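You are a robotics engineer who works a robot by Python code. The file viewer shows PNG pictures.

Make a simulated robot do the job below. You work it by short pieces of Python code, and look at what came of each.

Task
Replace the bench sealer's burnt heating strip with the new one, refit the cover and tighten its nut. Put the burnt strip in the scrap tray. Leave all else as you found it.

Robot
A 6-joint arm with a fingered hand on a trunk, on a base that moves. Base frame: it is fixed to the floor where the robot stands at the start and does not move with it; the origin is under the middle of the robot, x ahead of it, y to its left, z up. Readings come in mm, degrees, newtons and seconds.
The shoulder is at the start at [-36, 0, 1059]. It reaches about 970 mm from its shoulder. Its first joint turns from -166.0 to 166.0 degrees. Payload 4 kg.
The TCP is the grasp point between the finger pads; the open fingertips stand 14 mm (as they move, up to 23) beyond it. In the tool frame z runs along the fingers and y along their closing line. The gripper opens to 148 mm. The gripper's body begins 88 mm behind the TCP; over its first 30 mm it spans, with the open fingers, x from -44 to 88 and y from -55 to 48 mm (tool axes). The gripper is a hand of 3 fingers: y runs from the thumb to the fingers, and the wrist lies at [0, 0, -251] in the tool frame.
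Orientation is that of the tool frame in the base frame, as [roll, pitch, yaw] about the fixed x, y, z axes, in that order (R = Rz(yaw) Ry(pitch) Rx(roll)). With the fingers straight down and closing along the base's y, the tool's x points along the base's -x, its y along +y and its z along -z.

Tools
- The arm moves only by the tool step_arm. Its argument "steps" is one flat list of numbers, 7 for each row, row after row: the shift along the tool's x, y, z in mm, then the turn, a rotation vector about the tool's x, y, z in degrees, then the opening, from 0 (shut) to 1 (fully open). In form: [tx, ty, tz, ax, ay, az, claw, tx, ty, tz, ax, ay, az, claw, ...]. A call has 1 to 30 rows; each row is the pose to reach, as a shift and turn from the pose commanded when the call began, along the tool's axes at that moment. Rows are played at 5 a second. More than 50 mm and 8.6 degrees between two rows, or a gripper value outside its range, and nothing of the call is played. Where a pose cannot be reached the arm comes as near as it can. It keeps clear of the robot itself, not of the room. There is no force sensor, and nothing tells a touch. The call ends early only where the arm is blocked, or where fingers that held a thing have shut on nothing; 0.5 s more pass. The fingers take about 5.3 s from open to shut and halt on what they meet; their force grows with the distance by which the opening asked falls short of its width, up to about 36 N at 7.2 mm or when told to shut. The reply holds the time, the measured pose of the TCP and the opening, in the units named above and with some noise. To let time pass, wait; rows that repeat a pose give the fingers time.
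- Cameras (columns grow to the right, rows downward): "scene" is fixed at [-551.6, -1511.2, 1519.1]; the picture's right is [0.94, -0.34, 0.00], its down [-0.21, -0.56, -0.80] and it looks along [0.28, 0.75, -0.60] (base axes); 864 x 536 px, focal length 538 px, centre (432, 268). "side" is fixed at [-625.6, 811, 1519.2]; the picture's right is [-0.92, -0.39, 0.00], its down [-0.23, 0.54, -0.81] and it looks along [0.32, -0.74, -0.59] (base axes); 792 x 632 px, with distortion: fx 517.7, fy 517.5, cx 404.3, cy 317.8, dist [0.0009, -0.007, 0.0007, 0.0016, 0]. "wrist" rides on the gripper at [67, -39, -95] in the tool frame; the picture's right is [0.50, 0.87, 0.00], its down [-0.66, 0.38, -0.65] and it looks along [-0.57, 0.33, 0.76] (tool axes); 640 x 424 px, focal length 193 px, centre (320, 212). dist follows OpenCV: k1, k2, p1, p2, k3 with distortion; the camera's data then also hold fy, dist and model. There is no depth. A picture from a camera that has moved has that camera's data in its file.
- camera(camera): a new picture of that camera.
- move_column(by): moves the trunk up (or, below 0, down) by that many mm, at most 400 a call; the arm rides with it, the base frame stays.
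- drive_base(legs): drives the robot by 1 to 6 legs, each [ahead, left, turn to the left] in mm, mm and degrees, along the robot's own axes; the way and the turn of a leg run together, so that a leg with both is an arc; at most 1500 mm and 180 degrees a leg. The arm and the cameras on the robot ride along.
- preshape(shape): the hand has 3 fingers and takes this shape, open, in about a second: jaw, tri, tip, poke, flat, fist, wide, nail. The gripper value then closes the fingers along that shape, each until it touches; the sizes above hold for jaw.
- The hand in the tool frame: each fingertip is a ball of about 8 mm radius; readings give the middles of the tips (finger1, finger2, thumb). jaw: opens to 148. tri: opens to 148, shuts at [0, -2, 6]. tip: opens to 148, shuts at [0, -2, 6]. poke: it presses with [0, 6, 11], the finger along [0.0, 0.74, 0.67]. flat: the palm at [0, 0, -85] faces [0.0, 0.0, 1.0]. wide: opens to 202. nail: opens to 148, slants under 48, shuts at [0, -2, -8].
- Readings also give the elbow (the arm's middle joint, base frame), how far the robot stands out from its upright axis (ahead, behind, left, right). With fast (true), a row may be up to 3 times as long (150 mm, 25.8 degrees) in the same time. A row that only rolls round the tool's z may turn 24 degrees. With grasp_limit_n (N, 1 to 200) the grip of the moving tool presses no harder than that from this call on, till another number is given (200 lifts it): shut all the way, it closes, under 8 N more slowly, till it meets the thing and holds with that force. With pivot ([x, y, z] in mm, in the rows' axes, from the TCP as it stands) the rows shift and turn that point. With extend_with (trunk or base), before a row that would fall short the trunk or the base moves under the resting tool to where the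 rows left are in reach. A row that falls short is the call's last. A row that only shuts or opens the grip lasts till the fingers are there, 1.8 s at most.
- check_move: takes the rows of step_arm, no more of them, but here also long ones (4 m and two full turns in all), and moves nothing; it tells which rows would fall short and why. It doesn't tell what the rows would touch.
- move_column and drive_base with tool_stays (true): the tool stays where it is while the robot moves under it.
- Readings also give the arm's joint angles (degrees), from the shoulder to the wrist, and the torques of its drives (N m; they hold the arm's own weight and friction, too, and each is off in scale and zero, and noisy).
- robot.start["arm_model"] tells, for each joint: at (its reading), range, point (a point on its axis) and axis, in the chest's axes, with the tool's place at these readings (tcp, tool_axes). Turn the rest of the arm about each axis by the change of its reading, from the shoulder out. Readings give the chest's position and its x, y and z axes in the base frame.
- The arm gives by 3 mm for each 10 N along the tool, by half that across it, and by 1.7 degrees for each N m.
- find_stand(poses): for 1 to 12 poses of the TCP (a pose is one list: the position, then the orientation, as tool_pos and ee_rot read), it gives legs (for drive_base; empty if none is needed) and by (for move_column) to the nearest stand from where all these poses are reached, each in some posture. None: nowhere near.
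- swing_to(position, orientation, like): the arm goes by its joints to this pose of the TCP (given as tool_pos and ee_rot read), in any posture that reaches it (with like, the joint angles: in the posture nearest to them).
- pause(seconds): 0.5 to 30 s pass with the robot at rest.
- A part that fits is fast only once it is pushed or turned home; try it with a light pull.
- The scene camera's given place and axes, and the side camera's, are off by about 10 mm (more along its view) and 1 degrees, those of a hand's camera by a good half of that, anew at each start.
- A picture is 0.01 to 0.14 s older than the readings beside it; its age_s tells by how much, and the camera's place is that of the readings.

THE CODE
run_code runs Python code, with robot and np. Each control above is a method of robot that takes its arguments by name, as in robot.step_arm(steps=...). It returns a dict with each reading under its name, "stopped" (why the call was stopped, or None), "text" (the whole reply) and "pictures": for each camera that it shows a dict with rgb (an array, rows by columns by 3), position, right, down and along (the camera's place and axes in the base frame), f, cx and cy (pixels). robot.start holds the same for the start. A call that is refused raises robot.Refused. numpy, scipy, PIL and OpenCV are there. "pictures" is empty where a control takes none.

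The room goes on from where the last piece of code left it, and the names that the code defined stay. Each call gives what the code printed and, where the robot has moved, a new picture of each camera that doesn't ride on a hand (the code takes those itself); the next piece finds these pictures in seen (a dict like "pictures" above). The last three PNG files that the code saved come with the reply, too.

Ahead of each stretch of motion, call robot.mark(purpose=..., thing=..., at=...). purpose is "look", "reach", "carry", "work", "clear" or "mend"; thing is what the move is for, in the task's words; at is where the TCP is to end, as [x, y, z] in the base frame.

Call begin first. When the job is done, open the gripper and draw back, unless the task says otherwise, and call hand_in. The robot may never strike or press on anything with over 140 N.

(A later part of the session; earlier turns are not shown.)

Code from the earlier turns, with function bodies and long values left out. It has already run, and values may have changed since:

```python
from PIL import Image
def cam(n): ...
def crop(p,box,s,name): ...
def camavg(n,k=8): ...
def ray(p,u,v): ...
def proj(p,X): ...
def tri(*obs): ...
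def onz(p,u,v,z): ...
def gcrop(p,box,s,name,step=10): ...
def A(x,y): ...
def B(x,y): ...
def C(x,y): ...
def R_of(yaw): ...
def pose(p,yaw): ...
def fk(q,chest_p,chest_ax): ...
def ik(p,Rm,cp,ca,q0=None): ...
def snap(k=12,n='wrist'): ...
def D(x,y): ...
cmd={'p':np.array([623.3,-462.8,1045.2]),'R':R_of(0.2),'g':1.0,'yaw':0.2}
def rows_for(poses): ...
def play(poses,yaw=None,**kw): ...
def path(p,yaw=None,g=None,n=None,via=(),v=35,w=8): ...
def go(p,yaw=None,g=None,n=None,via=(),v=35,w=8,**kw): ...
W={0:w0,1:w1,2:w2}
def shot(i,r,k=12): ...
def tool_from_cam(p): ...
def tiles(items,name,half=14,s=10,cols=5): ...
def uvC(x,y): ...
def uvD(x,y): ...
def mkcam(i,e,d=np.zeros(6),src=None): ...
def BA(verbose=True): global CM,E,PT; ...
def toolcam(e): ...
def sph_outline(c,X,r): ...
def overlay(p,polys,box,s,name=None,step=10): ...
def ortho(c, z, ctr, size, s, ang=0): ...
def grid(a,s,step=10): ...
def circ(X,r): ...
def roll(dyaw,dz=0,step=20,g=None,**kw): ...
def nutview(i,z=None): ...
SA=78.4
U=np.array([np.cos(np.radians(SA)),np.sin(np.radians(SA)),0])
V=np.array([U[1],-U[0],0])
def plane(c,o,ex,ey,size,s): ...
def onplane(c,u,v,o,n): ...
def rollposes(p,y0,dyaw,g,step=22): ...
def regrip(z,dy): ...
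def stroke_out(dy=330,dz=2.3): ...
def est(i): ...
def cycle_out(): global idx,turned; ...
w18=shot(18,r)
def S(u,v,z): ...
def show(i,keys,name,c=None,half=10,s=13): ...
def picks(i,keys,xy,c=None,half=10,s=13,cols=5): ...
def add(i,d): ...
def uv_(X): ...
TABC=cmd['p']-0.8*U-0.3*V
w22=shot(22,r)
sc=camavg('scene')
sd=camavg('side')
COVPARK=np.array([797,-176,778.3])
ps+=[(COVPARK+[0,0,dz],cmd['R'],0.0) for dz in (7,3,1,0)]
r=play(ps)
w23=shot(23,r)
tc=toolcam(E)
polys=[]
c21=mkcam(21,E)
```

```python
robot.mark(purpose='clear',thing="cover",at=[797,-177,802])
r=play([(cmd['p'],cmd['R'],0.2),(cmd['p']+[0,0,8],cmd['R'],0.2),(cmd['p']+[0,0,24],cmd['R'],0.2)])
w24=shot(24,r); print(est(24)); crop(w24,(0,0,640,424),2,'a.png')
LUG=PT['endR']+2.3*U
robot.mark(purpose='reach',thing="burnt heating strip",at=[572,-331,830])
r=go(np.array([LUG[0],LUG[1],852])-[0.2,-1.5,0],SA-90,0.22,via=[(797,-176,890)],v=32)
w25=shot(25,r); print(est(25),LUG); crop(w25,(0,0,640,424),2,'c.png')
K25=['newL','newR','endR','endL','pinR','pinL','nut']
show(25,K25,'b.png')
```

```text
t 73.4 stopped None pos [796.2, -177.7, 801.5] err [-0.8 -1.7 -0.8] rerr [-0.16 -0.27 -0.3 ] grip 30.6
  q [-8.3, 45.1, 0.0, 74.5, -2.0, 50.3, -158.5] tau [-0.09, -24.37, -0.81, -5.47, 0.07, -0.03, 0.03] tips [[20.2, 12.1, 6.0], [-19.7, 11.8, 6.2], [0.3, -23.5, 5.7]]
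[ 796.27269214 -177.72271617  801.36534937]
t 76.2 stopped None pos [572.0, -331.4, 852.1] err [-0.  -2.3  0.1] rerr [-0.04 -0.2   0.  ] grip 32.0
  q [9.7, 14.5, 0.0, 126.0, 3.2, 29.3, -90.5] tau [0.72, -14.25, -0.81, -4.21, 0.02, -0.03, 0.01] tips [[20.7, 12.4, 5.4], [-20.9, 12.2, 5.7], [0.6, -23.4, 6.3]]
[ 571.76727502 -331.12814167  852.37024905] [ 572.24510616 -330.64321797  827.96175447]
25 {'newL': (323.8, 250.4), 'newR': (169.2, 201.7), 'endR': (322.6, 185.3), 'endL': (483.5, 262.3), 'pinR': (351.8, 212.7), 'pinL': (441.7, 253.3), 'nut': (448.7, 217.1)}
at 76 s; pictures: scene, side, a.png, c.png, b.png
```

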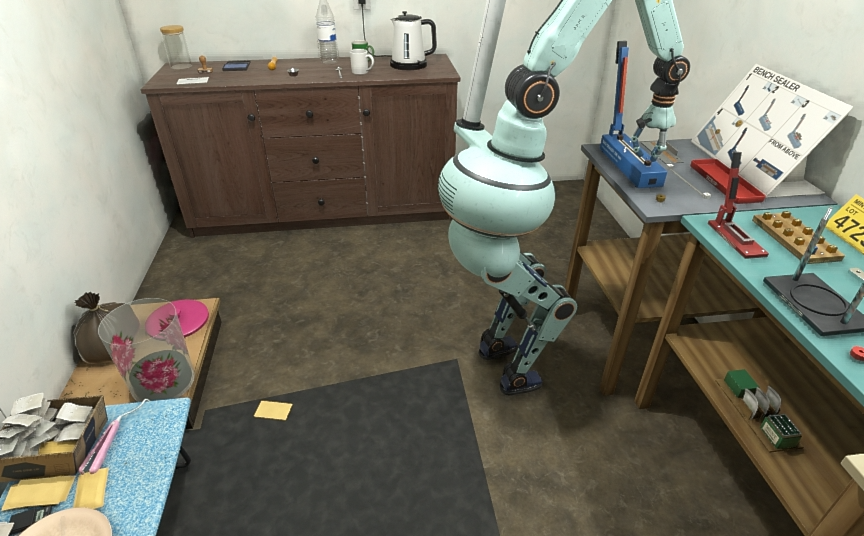

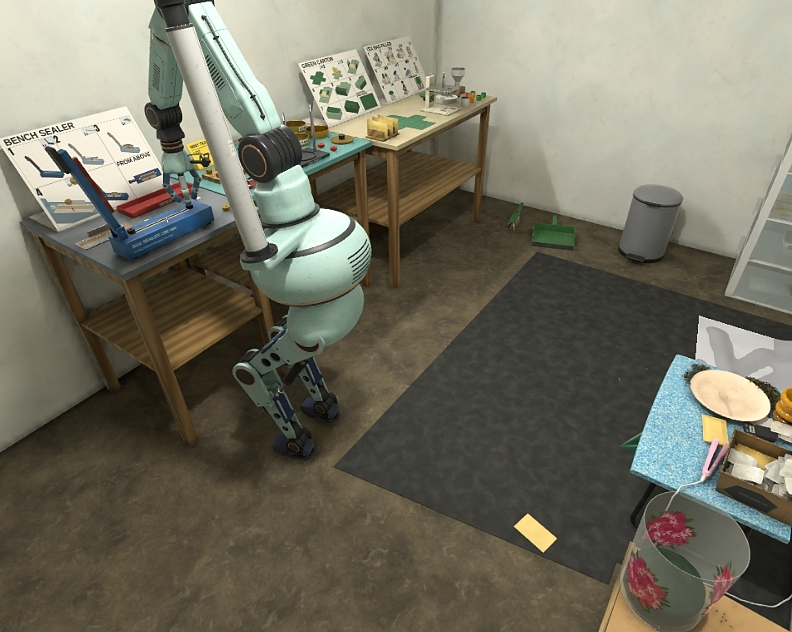

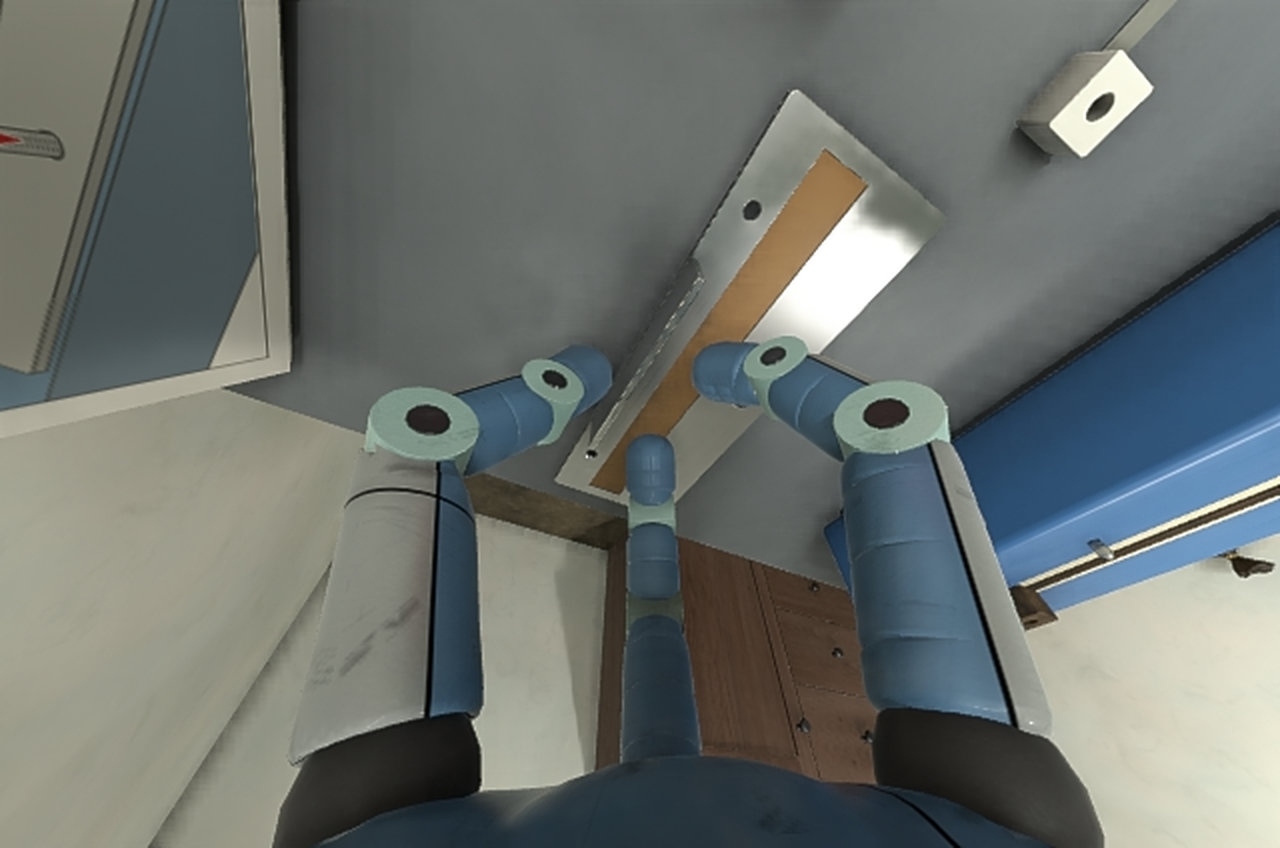

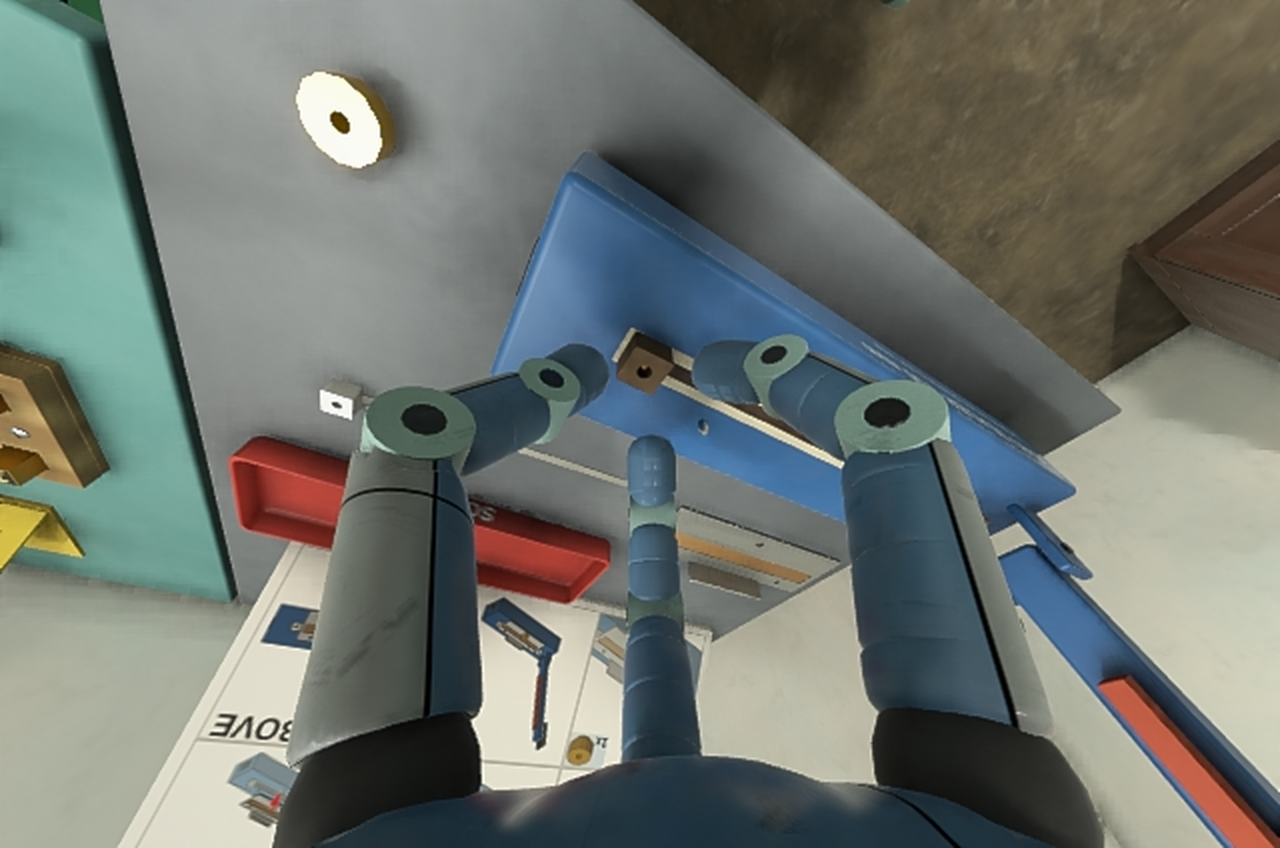

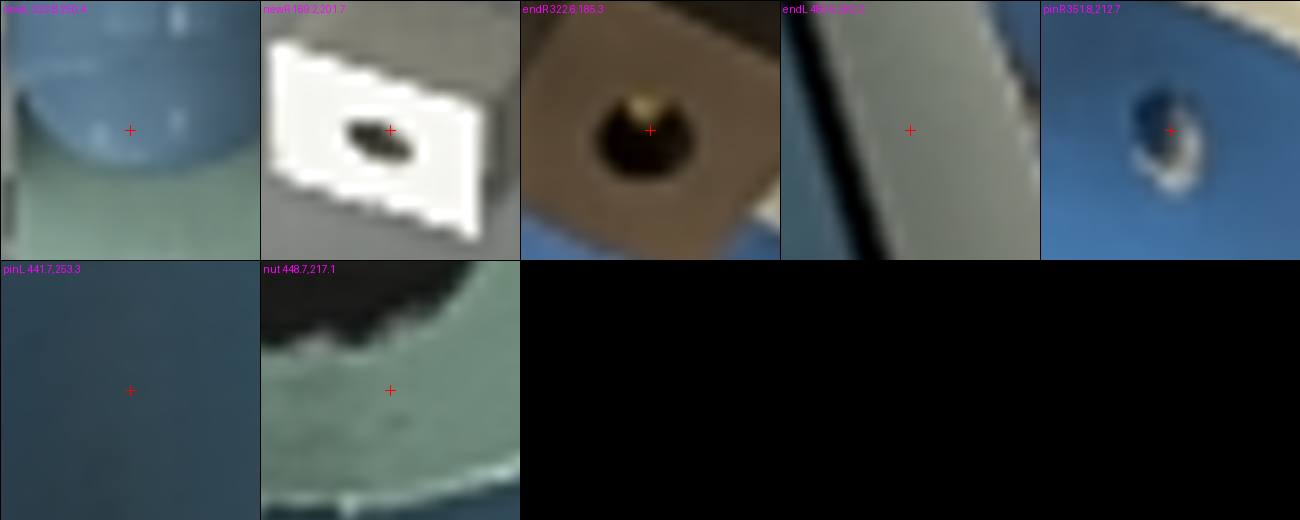

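```python
add(25,picks(25,K25,[None,(378,142),(644,137)]))
LUGC=cmd['p'].copy(); LUGC[2]=830.0; LUGC+=[0.2,0.2,0]
ps=path(LUGC,n=3); ps+=[(LUGC,ps[-1][1],0.0)]
r=play(ps)
w26=shot(26,r); print(est(26)); crop(w26,(0,0,640,424),2,'c.png')
gcrop(w26,(275,160,375,250),9,'a.png'); show(26,K25,'b.png')
```

```text
t 78.6 stopped None pos [571.0, -334.9, 829.8] err [-1.2 -6.  -0.2] rerr [-0.31 -0.04  0.2 ] grip 16.9
  q [9.8, 17.8, 0.0, 126.2, 3.0, 26.1, -90.7] tau [-5.14, -15.6, -0.89, -3.86, 1.97, -0.04, -0.05] tips [[13.1, -1.8, 2.6], [-11.4, -4.1, 1.3], [0.1, -8.5, 2.6]]
[ 570.87532931 -334.4555204   829.04521064]
26 {'newL': (326.8, 266.1), 'newR': (160.5, 217.1), 'endR': (328.9, 208.7), 'endL': (502.4, 285.6), 'pinR': (360.2, 235.0), 'pinL': (456.4, 275.3), 'nut': (470.4, 243.0)}
at 79 s; pictures: scene, side, c.png, a.png, b.png
```

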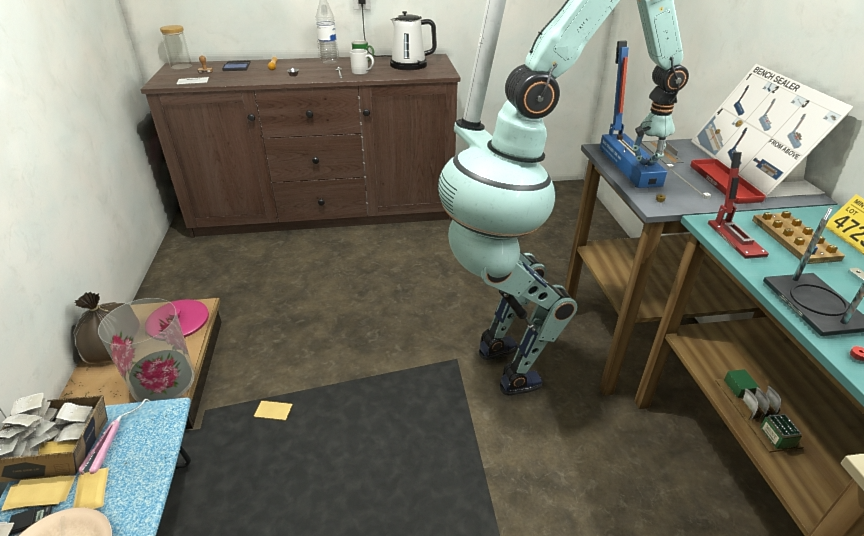

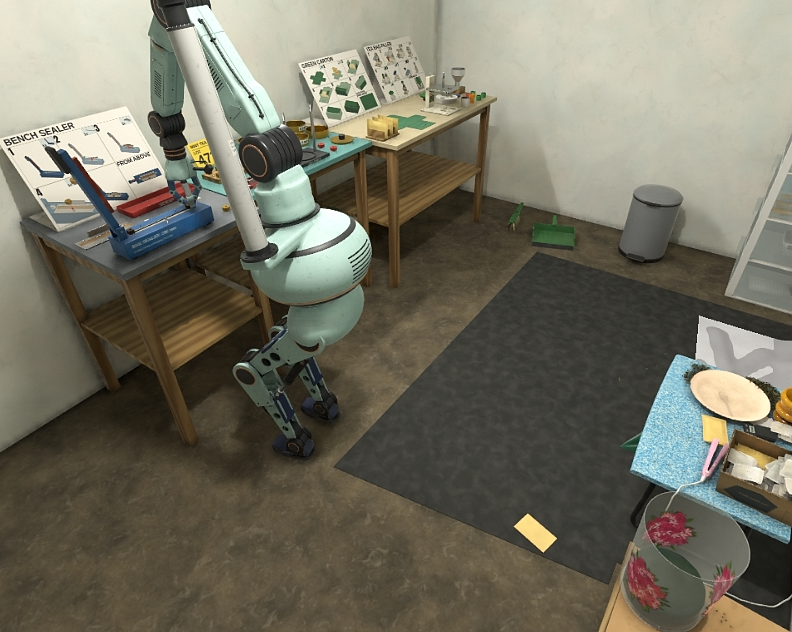

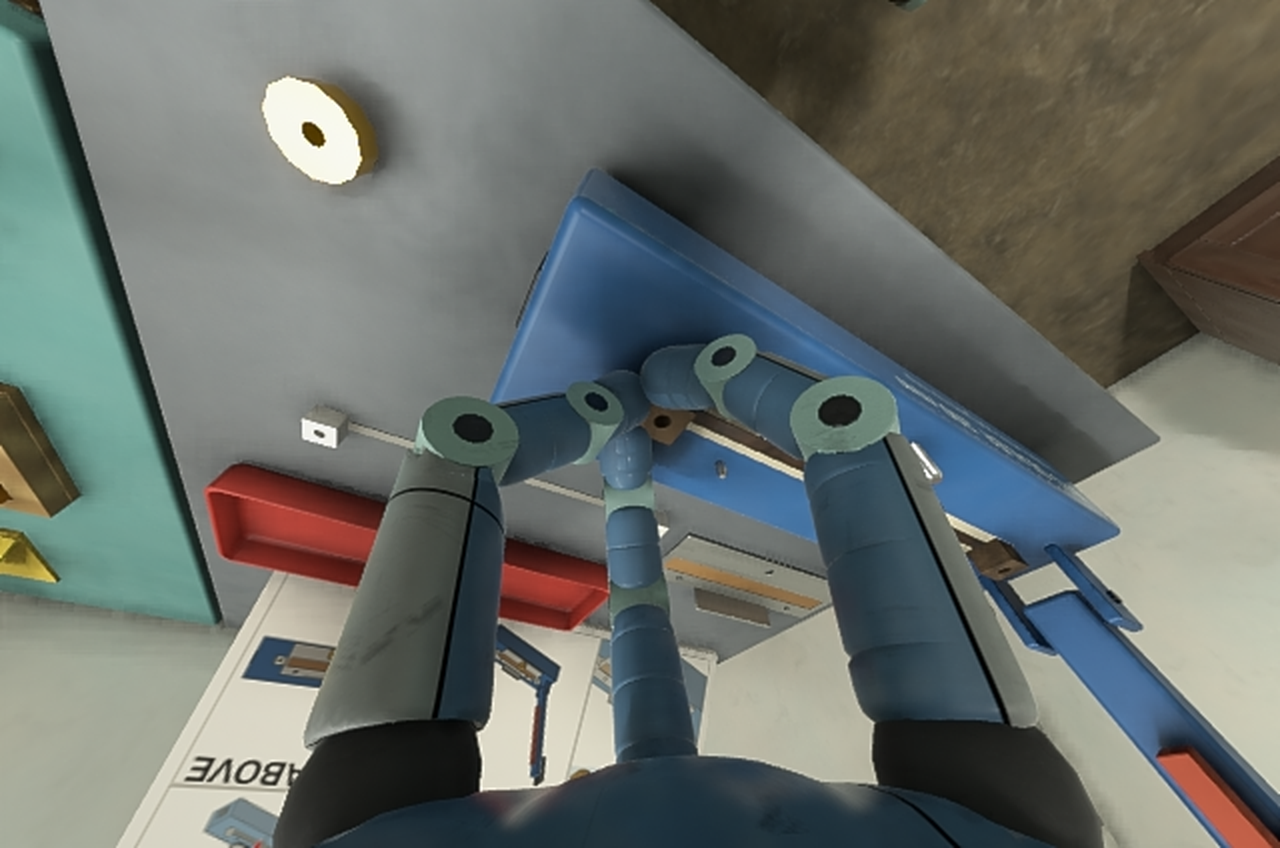

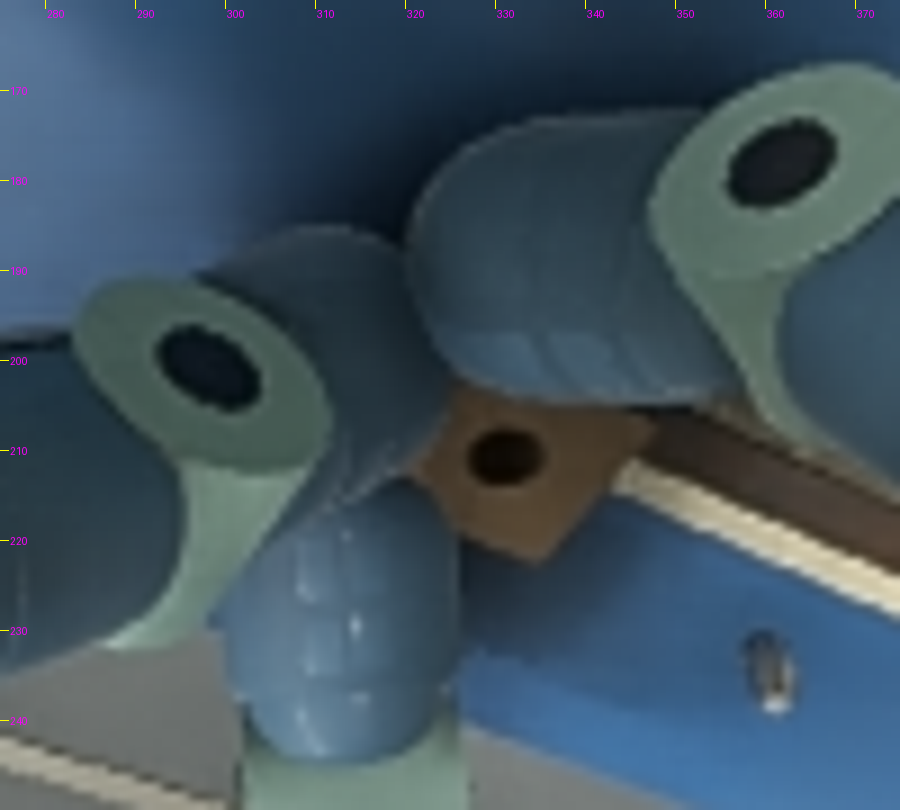

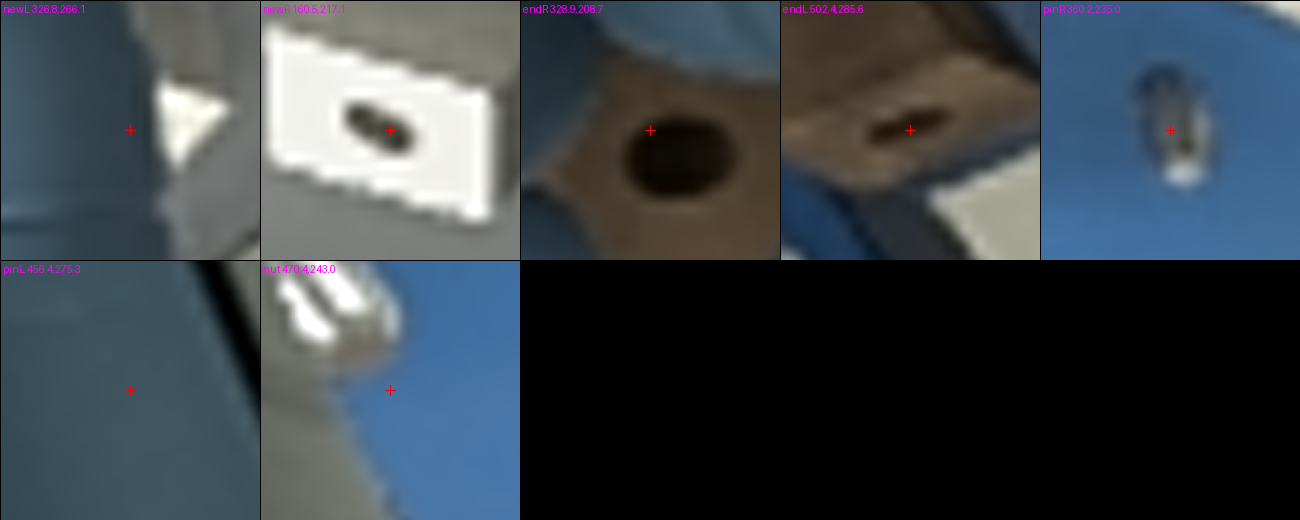

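```python
robot.mark(purpose='mend',thing="burnt heating strip",at=[572,-330,830])
LUGC2=LUGC+1.3*U+[0,0,-0.3]
r=play([(cmd['p'],cmd['R'],0.2),(LUGC2,cmd['R'],0.2)])
w27=shot(27,r); print(est(27),uv_(est(27)))
gcrop(w27,(275,160,375,250),9,'a.png'); show(27,K25,'b.png')
tc=toolcam(E)
```

```text
t 80.1 stopped None pos [572.2, -329.7, 829.6] err [-0.3 -2.  -0.1] rerr [-0.22 -0.06  0.2 ] grip 27.6
  q [9.3, 17.8, 0.0, 126.1, 3.1, 26.1, -90.2] tau [1.26, -15.06, -0.87, -3.48, 0.18, -0.14, -0.07] tips [[14.2, 8.1, 2.6], [-12.4, 7.2, 3.1], [0.3, -17.4, 3.9]]
[ 572.48420961 -329.75730783  829.19201093] [-96.8  27.7 829.2]
27 {'newL': (323.8, 264.2), 'newR': (154.6, 214.6), 'endR': (322.3, 203.9), 'endL': (499.9, 282.7), 'pinR': (355.3, 231.4), 'pinL': (453.6, 272.4), 'nut': (466.5, 238.8)}
at 80 s; pictures: scene, side, a.png, b.png
```

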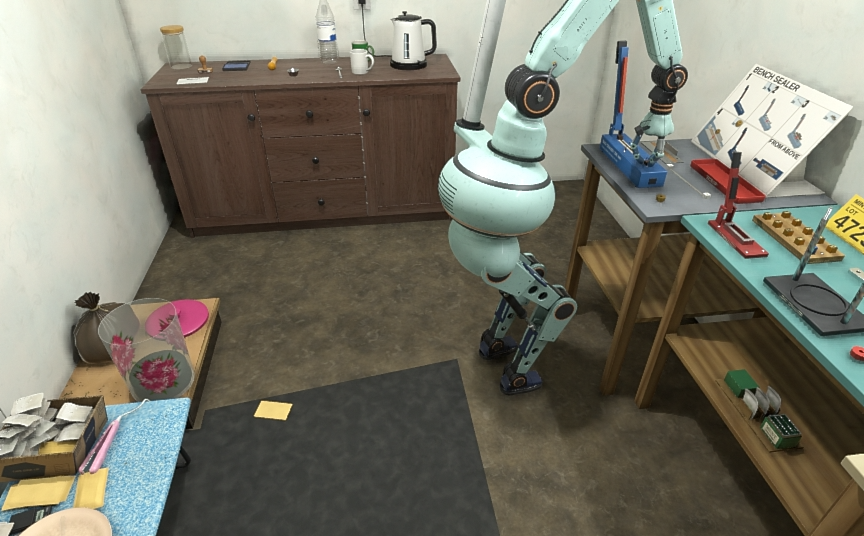

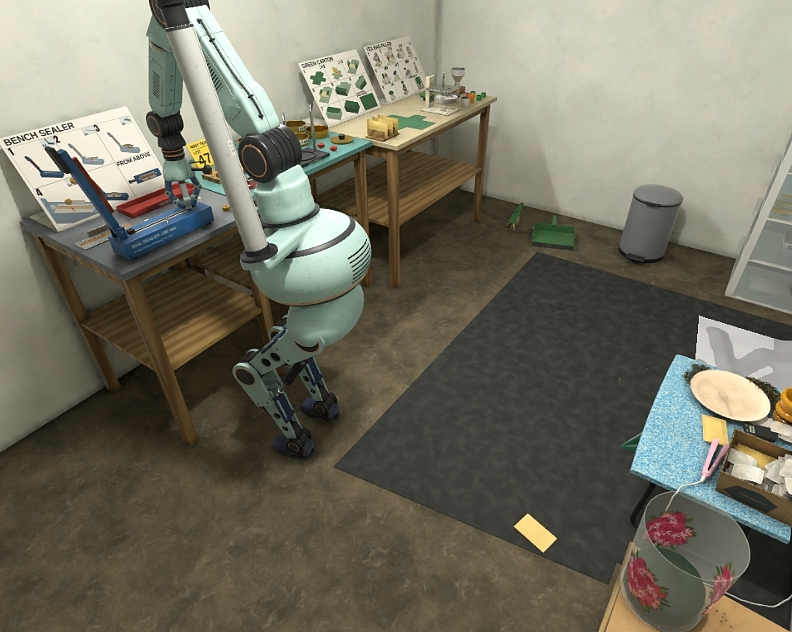

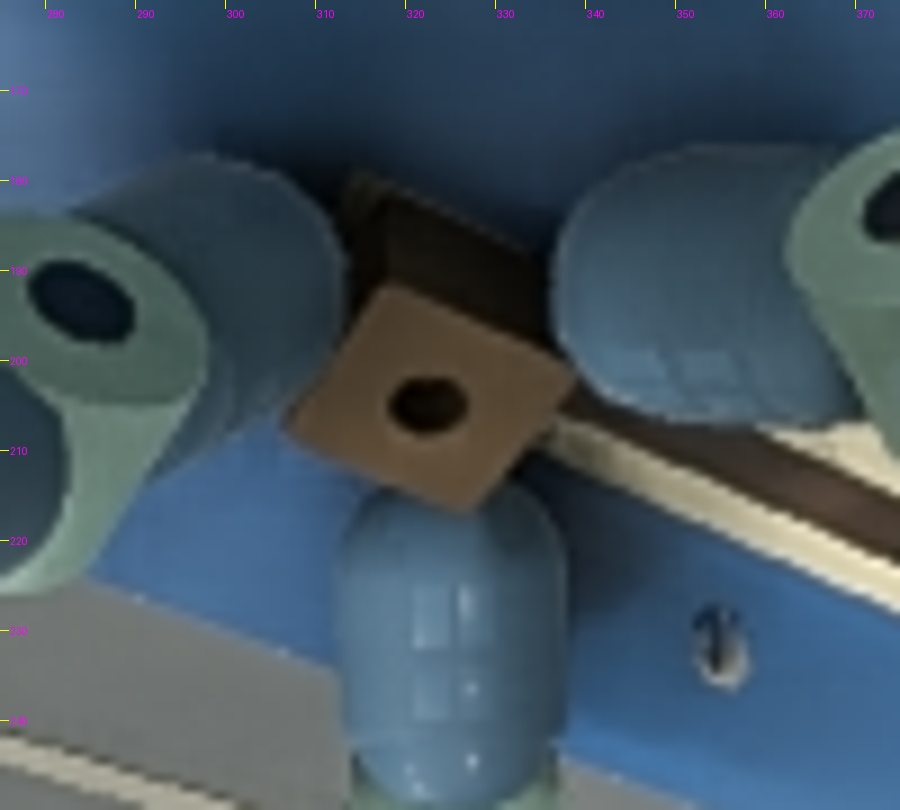

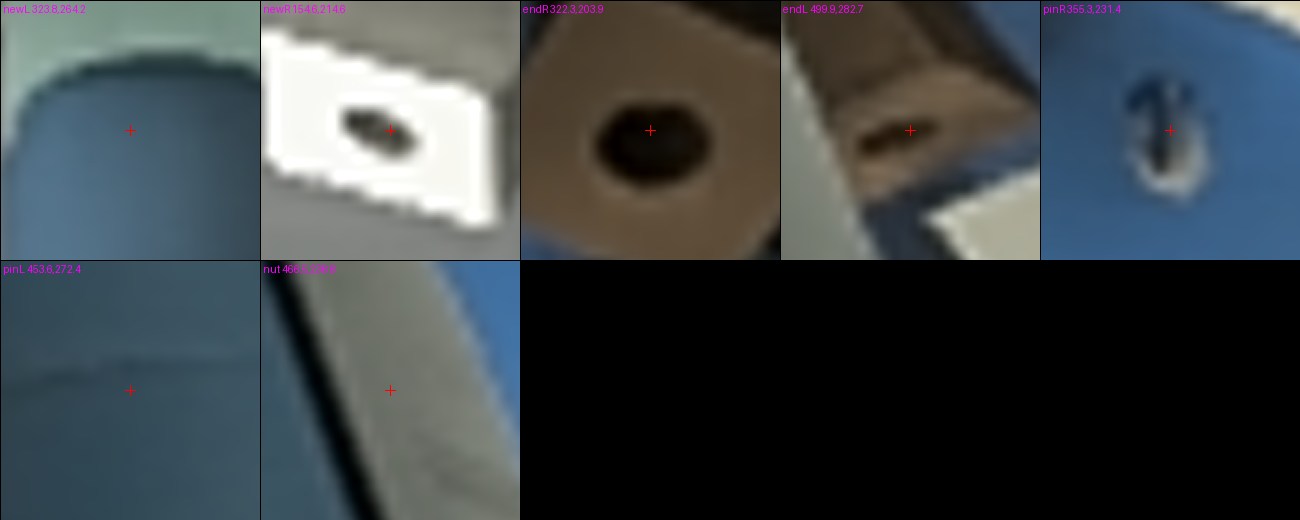

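```python
w27b=snap(6)
ims=[overlay(w,[sph_outline(tc,t_,8) for t_ in rr['fingertips']],(270,160,380,250),6) for w,rr in ((w25,w25['r']),(w26,w26['r']),(w27,w27['r']),(w27b,w27['r']))]
Image.fromarray(np.vstack([np.hstack([np.array(i) for i in ims[:2]]),np.hstack([np.array(i) for i in ims[2:]])])).save('a.png')
print(w27['r']['text']); print(w26['r']['text'])
print(onz(tc,275+428/9,160+404/9,1.0))
sc=camavg('scene'); crop(sc,(620,125,680,185),14,'b.png')
```

```text
clock: 80.1
tool_pos: [572.2, -329.7, 829.6]
ee_rot: [-179.8, 0.1, 168.6]
grip_width: 27.6
shape: jaw
fingertips: [[14.2, 8.1, 2.6], [-12.4, 7.2, 3.1], [0.3, -17.4, 3.9]]
joint angles: [9.3, 17.8, 0.0, 126.1, 3.1, 26.1, -90.2]
joint torques: [1.26, -15.06, -0.87, -3.48, 0.18, -0.14, -0.07]
elbow: [388.7, -291.4, 1371.3]
joints allow a turn about the tool's z of: [260.0, -80.0]
trunk travel left (down, up): [-211.0, 106.0]
robot x, y, heading: [218.7, -266.1, 0.3]
stands out: [414.0, 306.0, 362.0, 260.0]
chest position: [153.9, -268.6, 1064.9]
chest axes: [[0.9846, 0.0032, -0.1747], [-0.0032, 1.0, 0.0], [0.1747, 0.0005, 0.9846]]
clock: 78.6
tool_pos: [571.0, -334.9, 829.8]
ee_rot: [-179.7, 0.1, 168.6]
grip_width: 16.9
shape: jaw
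fingertips: [[13.1, -1.8, 2.6], [-11.4, -4.1, 1.3], [0.1, -8.5, 2.6]]
joint angles: [9.8, 17.8, 0.0, 126.2, 3.0, 26.1, -90.7]
joint torques: [-5.14, -15.6, -0.89, -3.86, 1.97, -0.04, -0.05]
elbow: [389.4, -294.1, 1371.1]
joints allow a turn about the tool's z of: [260.0, -80.0]
trunk travel left (down, up): [-211.0, 106.0]
robot x, y, heading: [218.6, -266.3, 0.3]
stands out: [410.0, 306.0, 360.0, 260.0]
chest position: [152.4, -268.9, 1064.8]
chest axes: [[0.9847, 0.0029, -0.1743], [-0.0027, 1.0, 0.0013], [0.1743, -0.0008, 0.9847]]
[ 0.  -2.6  1. ]
at 80 s; pictures: a.png, b.png
```

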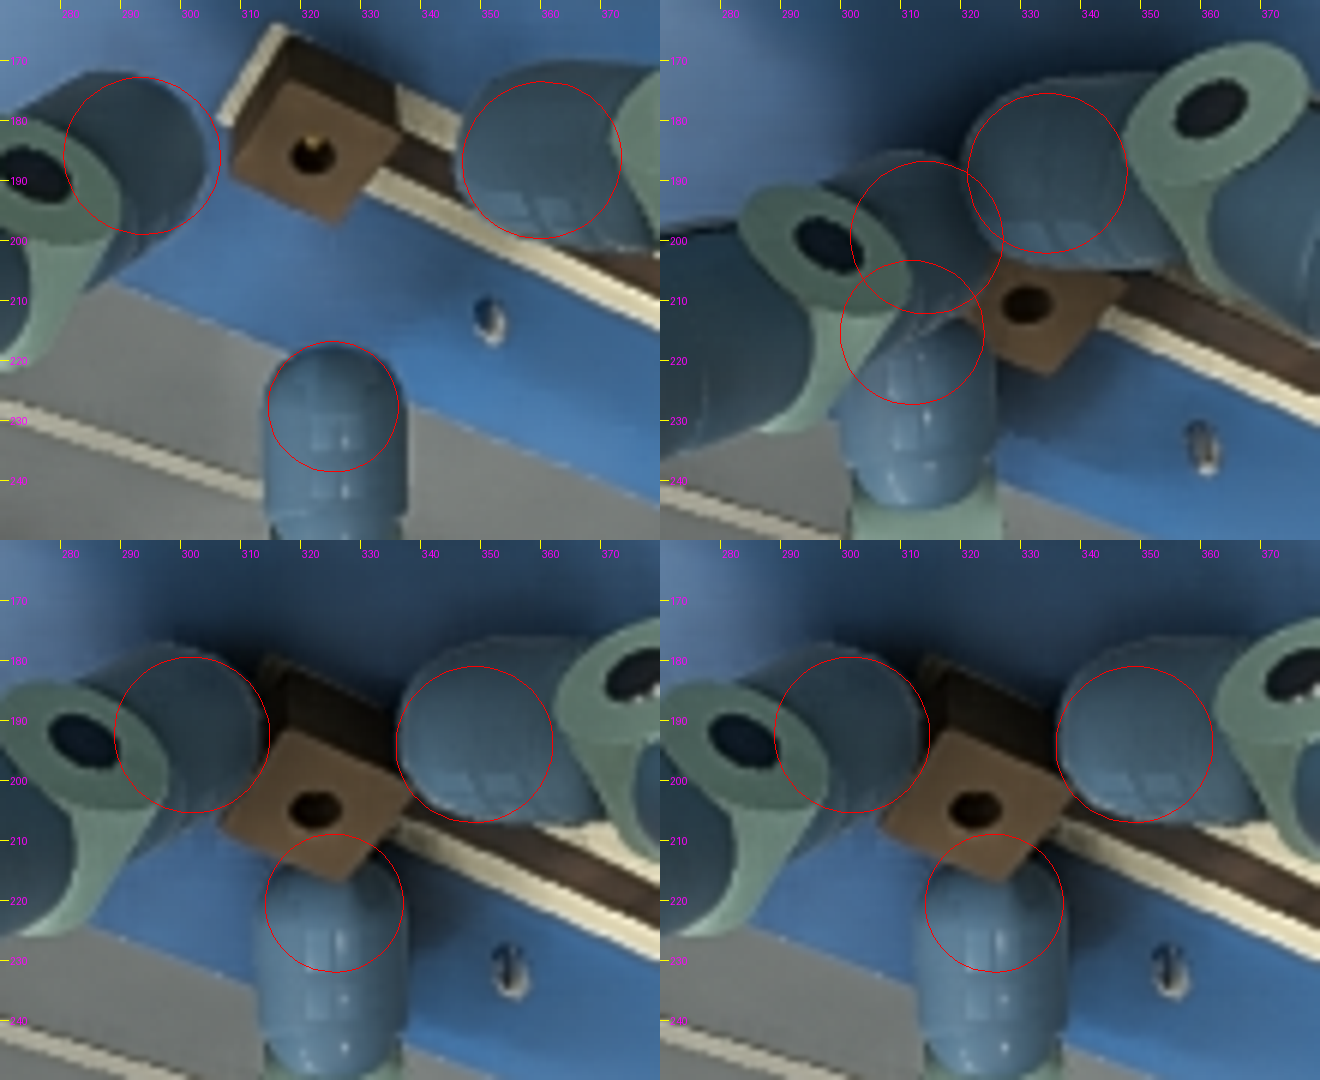

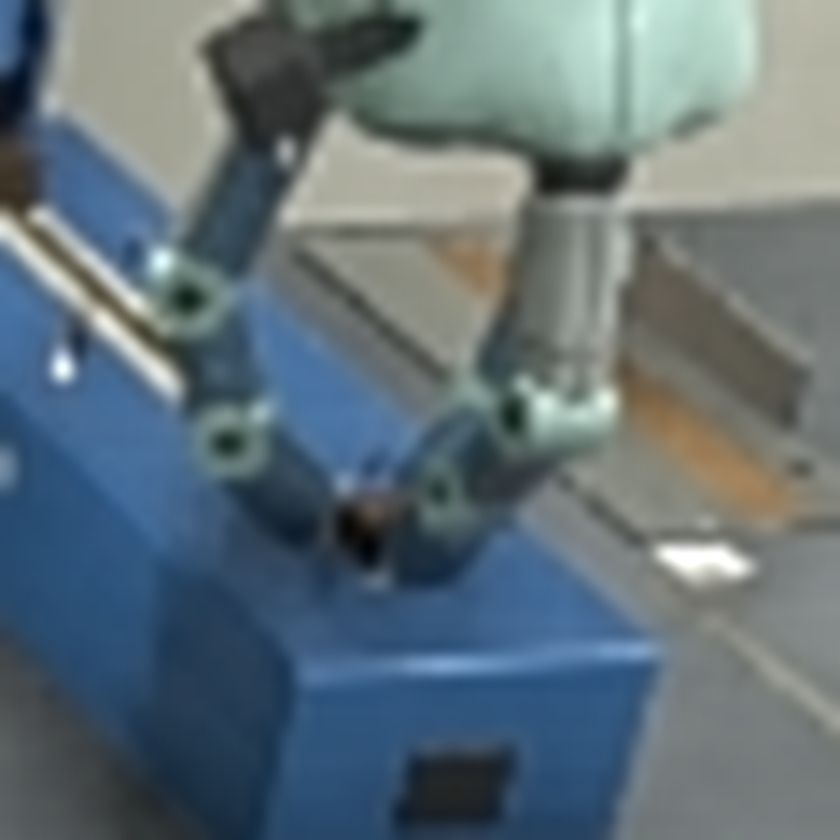

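```python
r=play([(cmd['p'],cmd['R'],0.28)])
w28=shot(28,r); print(est(28),uv_(est(28)))
gcrop(w28,(265,150,385,250),8,'a.png'); show(28,K25,'b.png')
```

```text
t 81.1 stopped None pos [572.0, -329.7, 829.9] err [-0.5 -2.   0.2] rerr [-0.22 -0.06  0.2 ] grip 38.9
  q [9.3, 17.8, 0.0, 126.1, 3.2, 26.1, -90.4] tau [0.58, -15.19, -0.84, -3.54, -0.01, -0.12, 0.01] tips [[16.3, 9.6, 1.9], [-16.3, 9.3, 2.3], [0.2, -22.1, 3.1]]
[ 572.37263343 -329.68850394  829.18258185] [-96.7  27.6 829.2]
28 {'newL': (323.7, 264.5), 'newR': (154.2, 215.1), 'endR': (322.2, 204.5), 'endL': (499.8, 282.9), 'pinR': (355.3, 231.8), 'pinL': (453.5, 272.7), 'nut': (466.5, 239.2)}
at 81 s; pictures: scene, side, a.png, b.png
```

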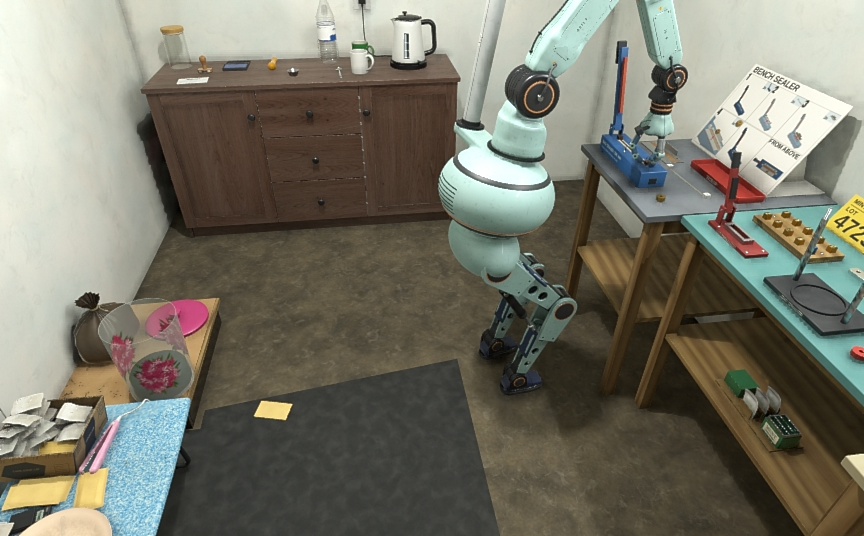

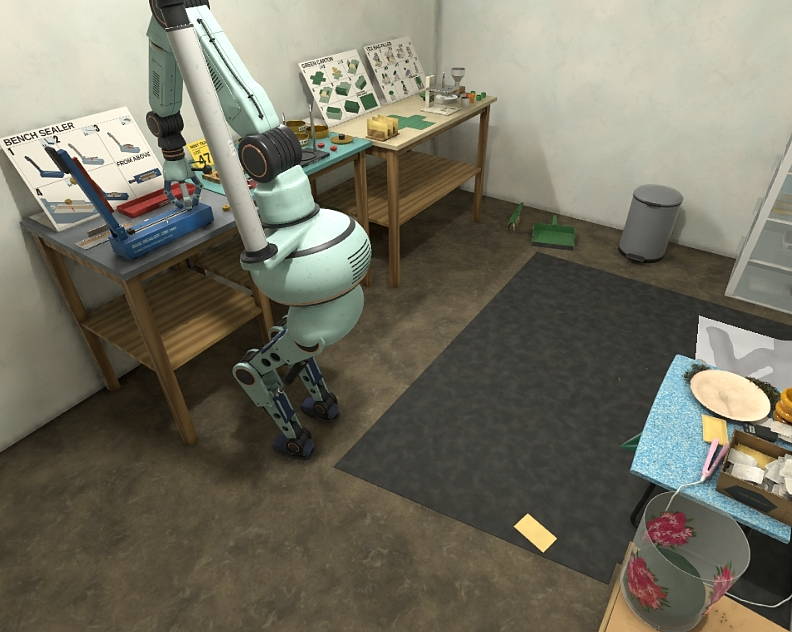

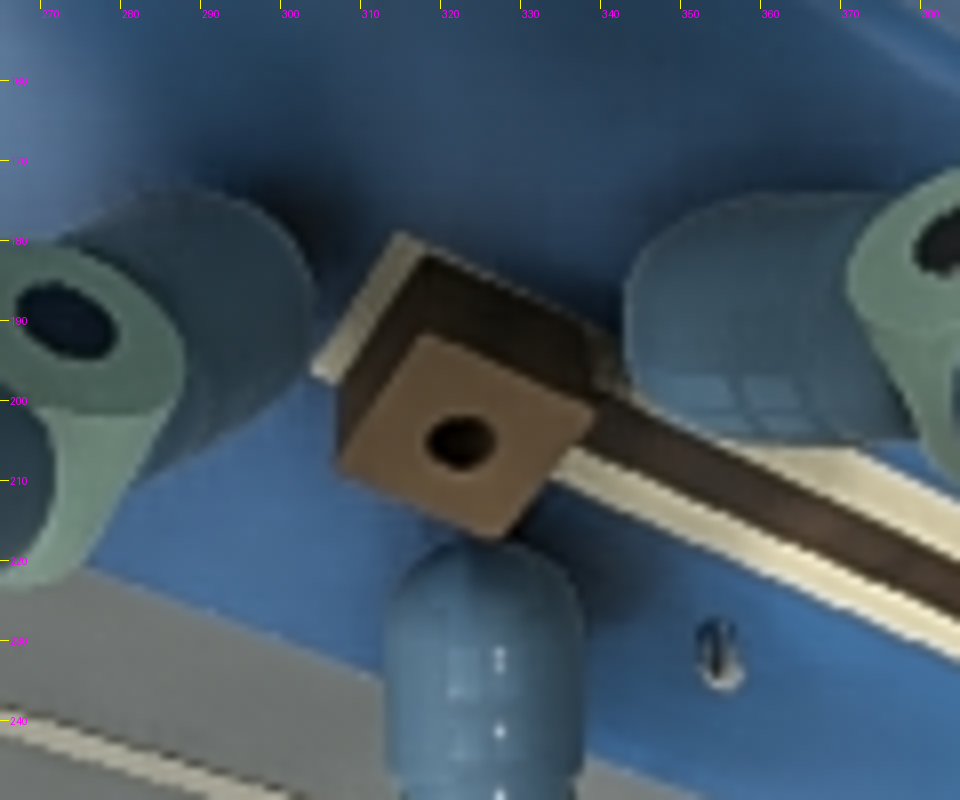

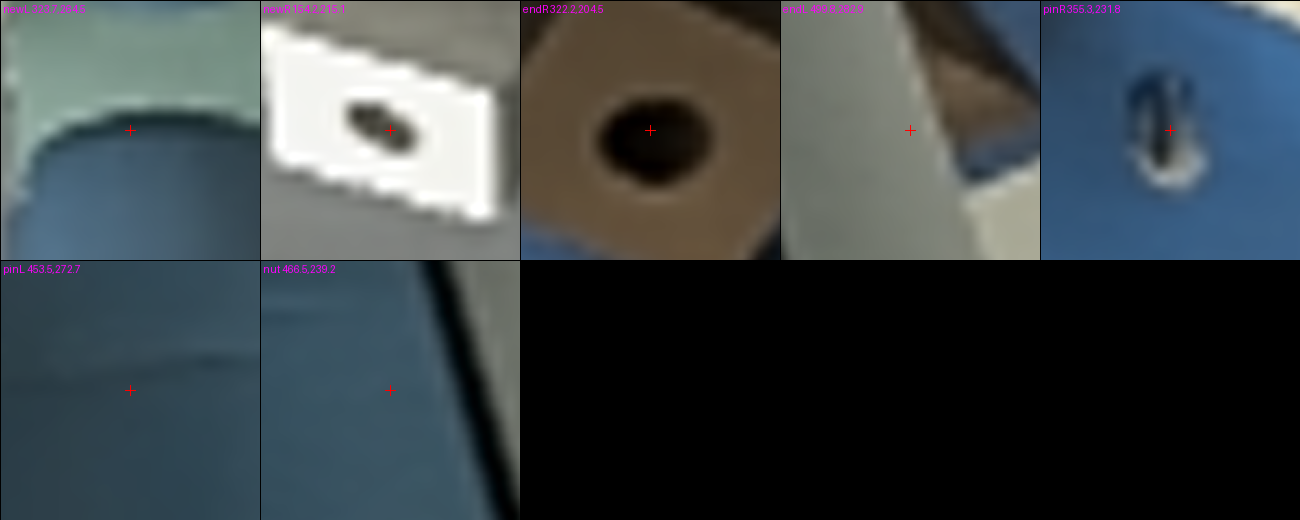

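```python
r=robot.pause(seconds=0.6); print(r['text'])
```

```text
clock: 81.7
tool_pos: [573.2, -329.2, 832.1]
ee_rot: [-179.9, 0.3, 168.5]
grip_width: 43.5
shape: jaw
fingertips: [[25.6, 14.4, 6.3], [-27.5, 15.4, 6.1], [-0.4, -31.9, 6.6]]
joint angles: [9.3, 17.5, 0.0, 126.1, 3.2, 26.3, -90.4]
joint torques: [1.14, -12.52, -0.91, -2.7, 0.2, -0.14, -0.05]
elbow: [387.0, -290.2, 1372.7]
trunk travel left (down, up): [-211.0, 106.0]
robot x, y, heading: [218.7, -266.1, 0.3]
stands out: [422.0, 306.0, 362.0, 260.0]
chest position: [153.4, -268.6, 1064.9]
chest axes: [[0.9847, 0.0031, -0.1742], [-0.0031, 1.0, 0.0], [0.1742, 0.0005, 0.9847]]
at 82 s; pictures: scene, side
```

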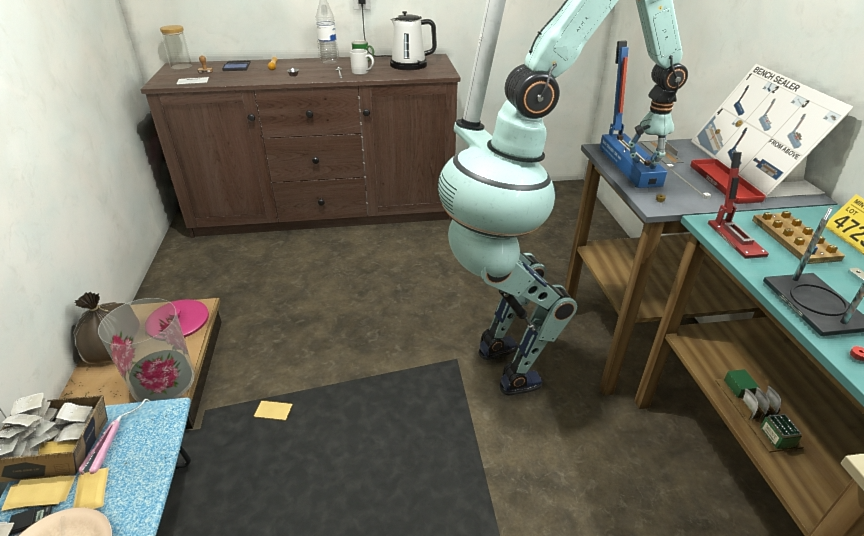

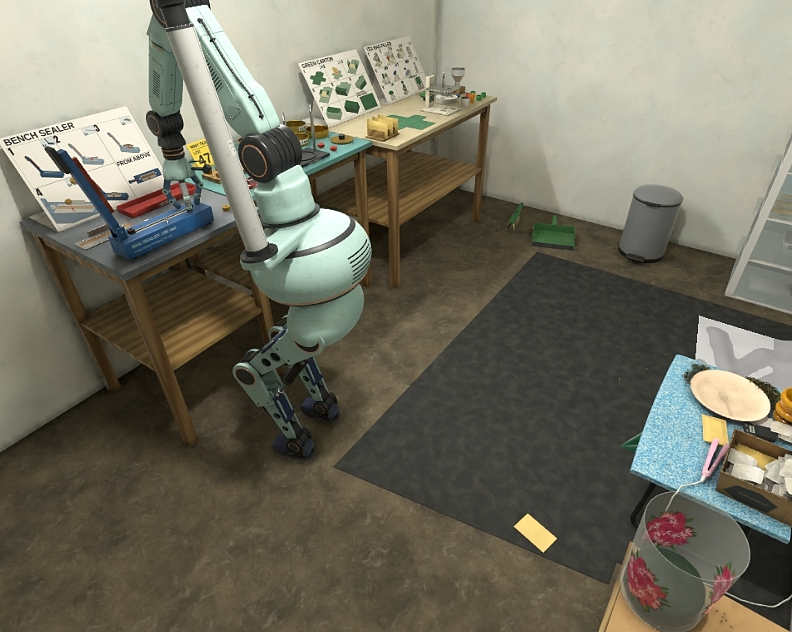

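```python
w29=shot(29,r); print(est(29),uv_(est(29)),cmd['p'])
show(29,K25,'b.png'); gcrop(w29,(265,150,385,250),8,'a.png')
c28=mkcam(28,E); c25=mkcam(25,E); c21=mkcam(21,E)
print('bed corner back',tri((c28,265+311/8,150+368/8),(c25,306.2,180),(CM[4],180+1354/4.5,20+113/4.5),(CM[20],457.5,15.3),(CM[5],517,47)))
print('lug bottom',[(h,proj(c28,PT['endR']-8*U-8*V-[0,0,h]).round(1)) for h in (0,10,11,12,13)],(265+427/8,150+333/8),(265+425/8,150+255/8))
```

```text
[ 573.01464791 -329.21838982  831.81620805] [-96.2  28.1 831.8] [ 572.50650746 -327.66977014  829.7       ]
29 {'newL': (323.0, 261.8), 'newR': (155.6, 211.5), 'endR': (321.1, 200.2), 'endL': (496.6, 279.8), 'pinR': (353.7, 228.0), 'pinL': (450.9, 269.6), 'nut': (462.9, 235.2)}
bed corner back (array([ 577.7, -344.1,  816.5]), [0.4, 0.4, 0.2, 0.1, 0.1])
lug bottom [(0, array([317.4, 190.2])), (10, array([317.4, 181.2])), (11, array([317.4, 180.4])), (12, array([317.4, 179.6])), (13, array([317.4, 178.8]))] (318.375, 191.625) (318.125, 181.875)
at 82 s; pictures: b.png, a.png
```

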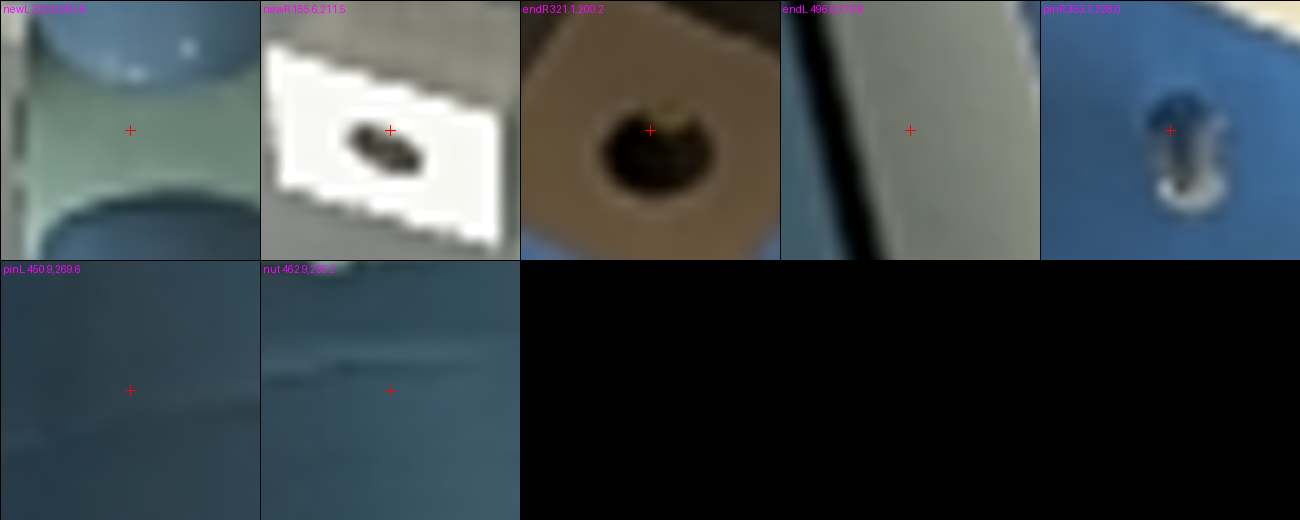

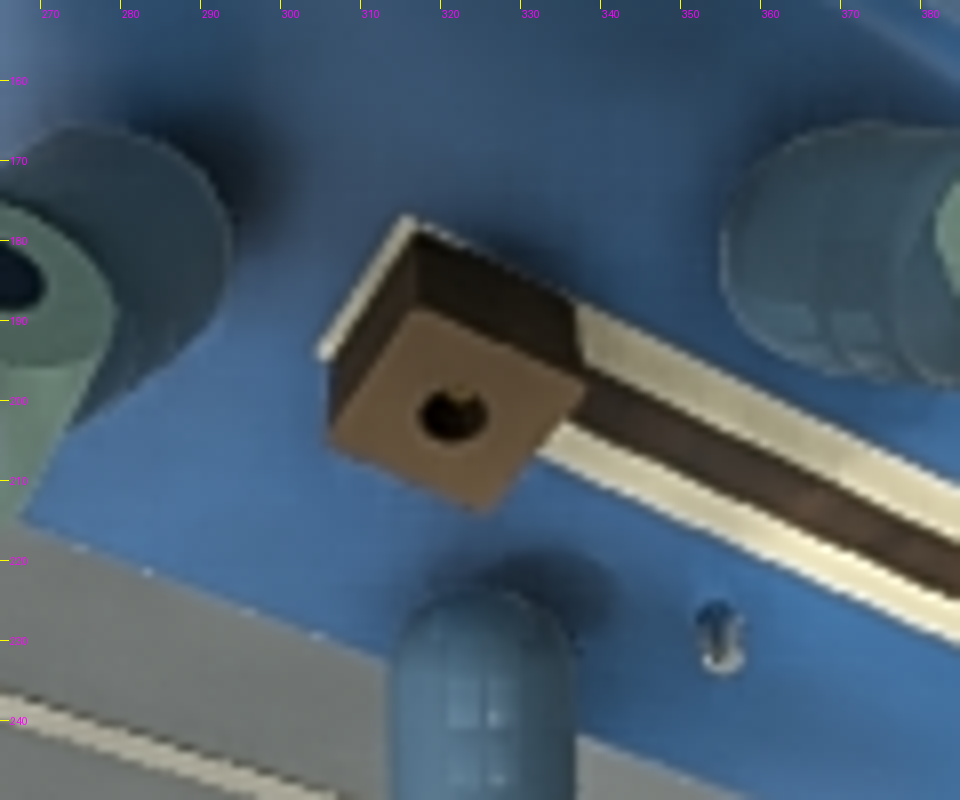

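```python
LUGC3=cmd['p'].copy(); LUGC3[2]=832.8
r=play([(LUGC3,cmd['R'],0.26),(LUGC3,cmd['R'],0.0)],grasp_limit_n=12)
w30=shot(30,r); print(est(30),uv_(est(30)))
show(30,K25,'b.png'); gcrop(w30,(265,150,385,250),8,'a.png')
```

```text
t 83.8 stopped None pos [572.8, -329.1, 832.6] err [ 0.3 -1.4 -0.2] rerr [-0.14 -0.18 -0.  ] grip 24.0
  q [9.2, 17.3, 0.0, 126.1, 3.1, 26.5, -90.2] tau [1.56, -15.01, -0.89, -3.55, -0.11, -0.22, 0.0] tips [[12.3, 7.1, 4.0], [-12.4, 7.1, 3.9], [0.4, -17.9, 3.7]]
[ 572.72113686 -328.49675219  832.17407582] [-95.5  27.7 832.2]
30 {'newL': (321.7, 262.4), 'newR': (153.2, 212.3), 'endR': (318.8, 200.9), 'endL': (495.3, 280.3), 'pinR': (351.9, 228.7), 'pinL': (449.6, 270.2), 'nut': (461.2, 235.9)}
at 84 s; pictures: scene, side, b.png, a.png
```

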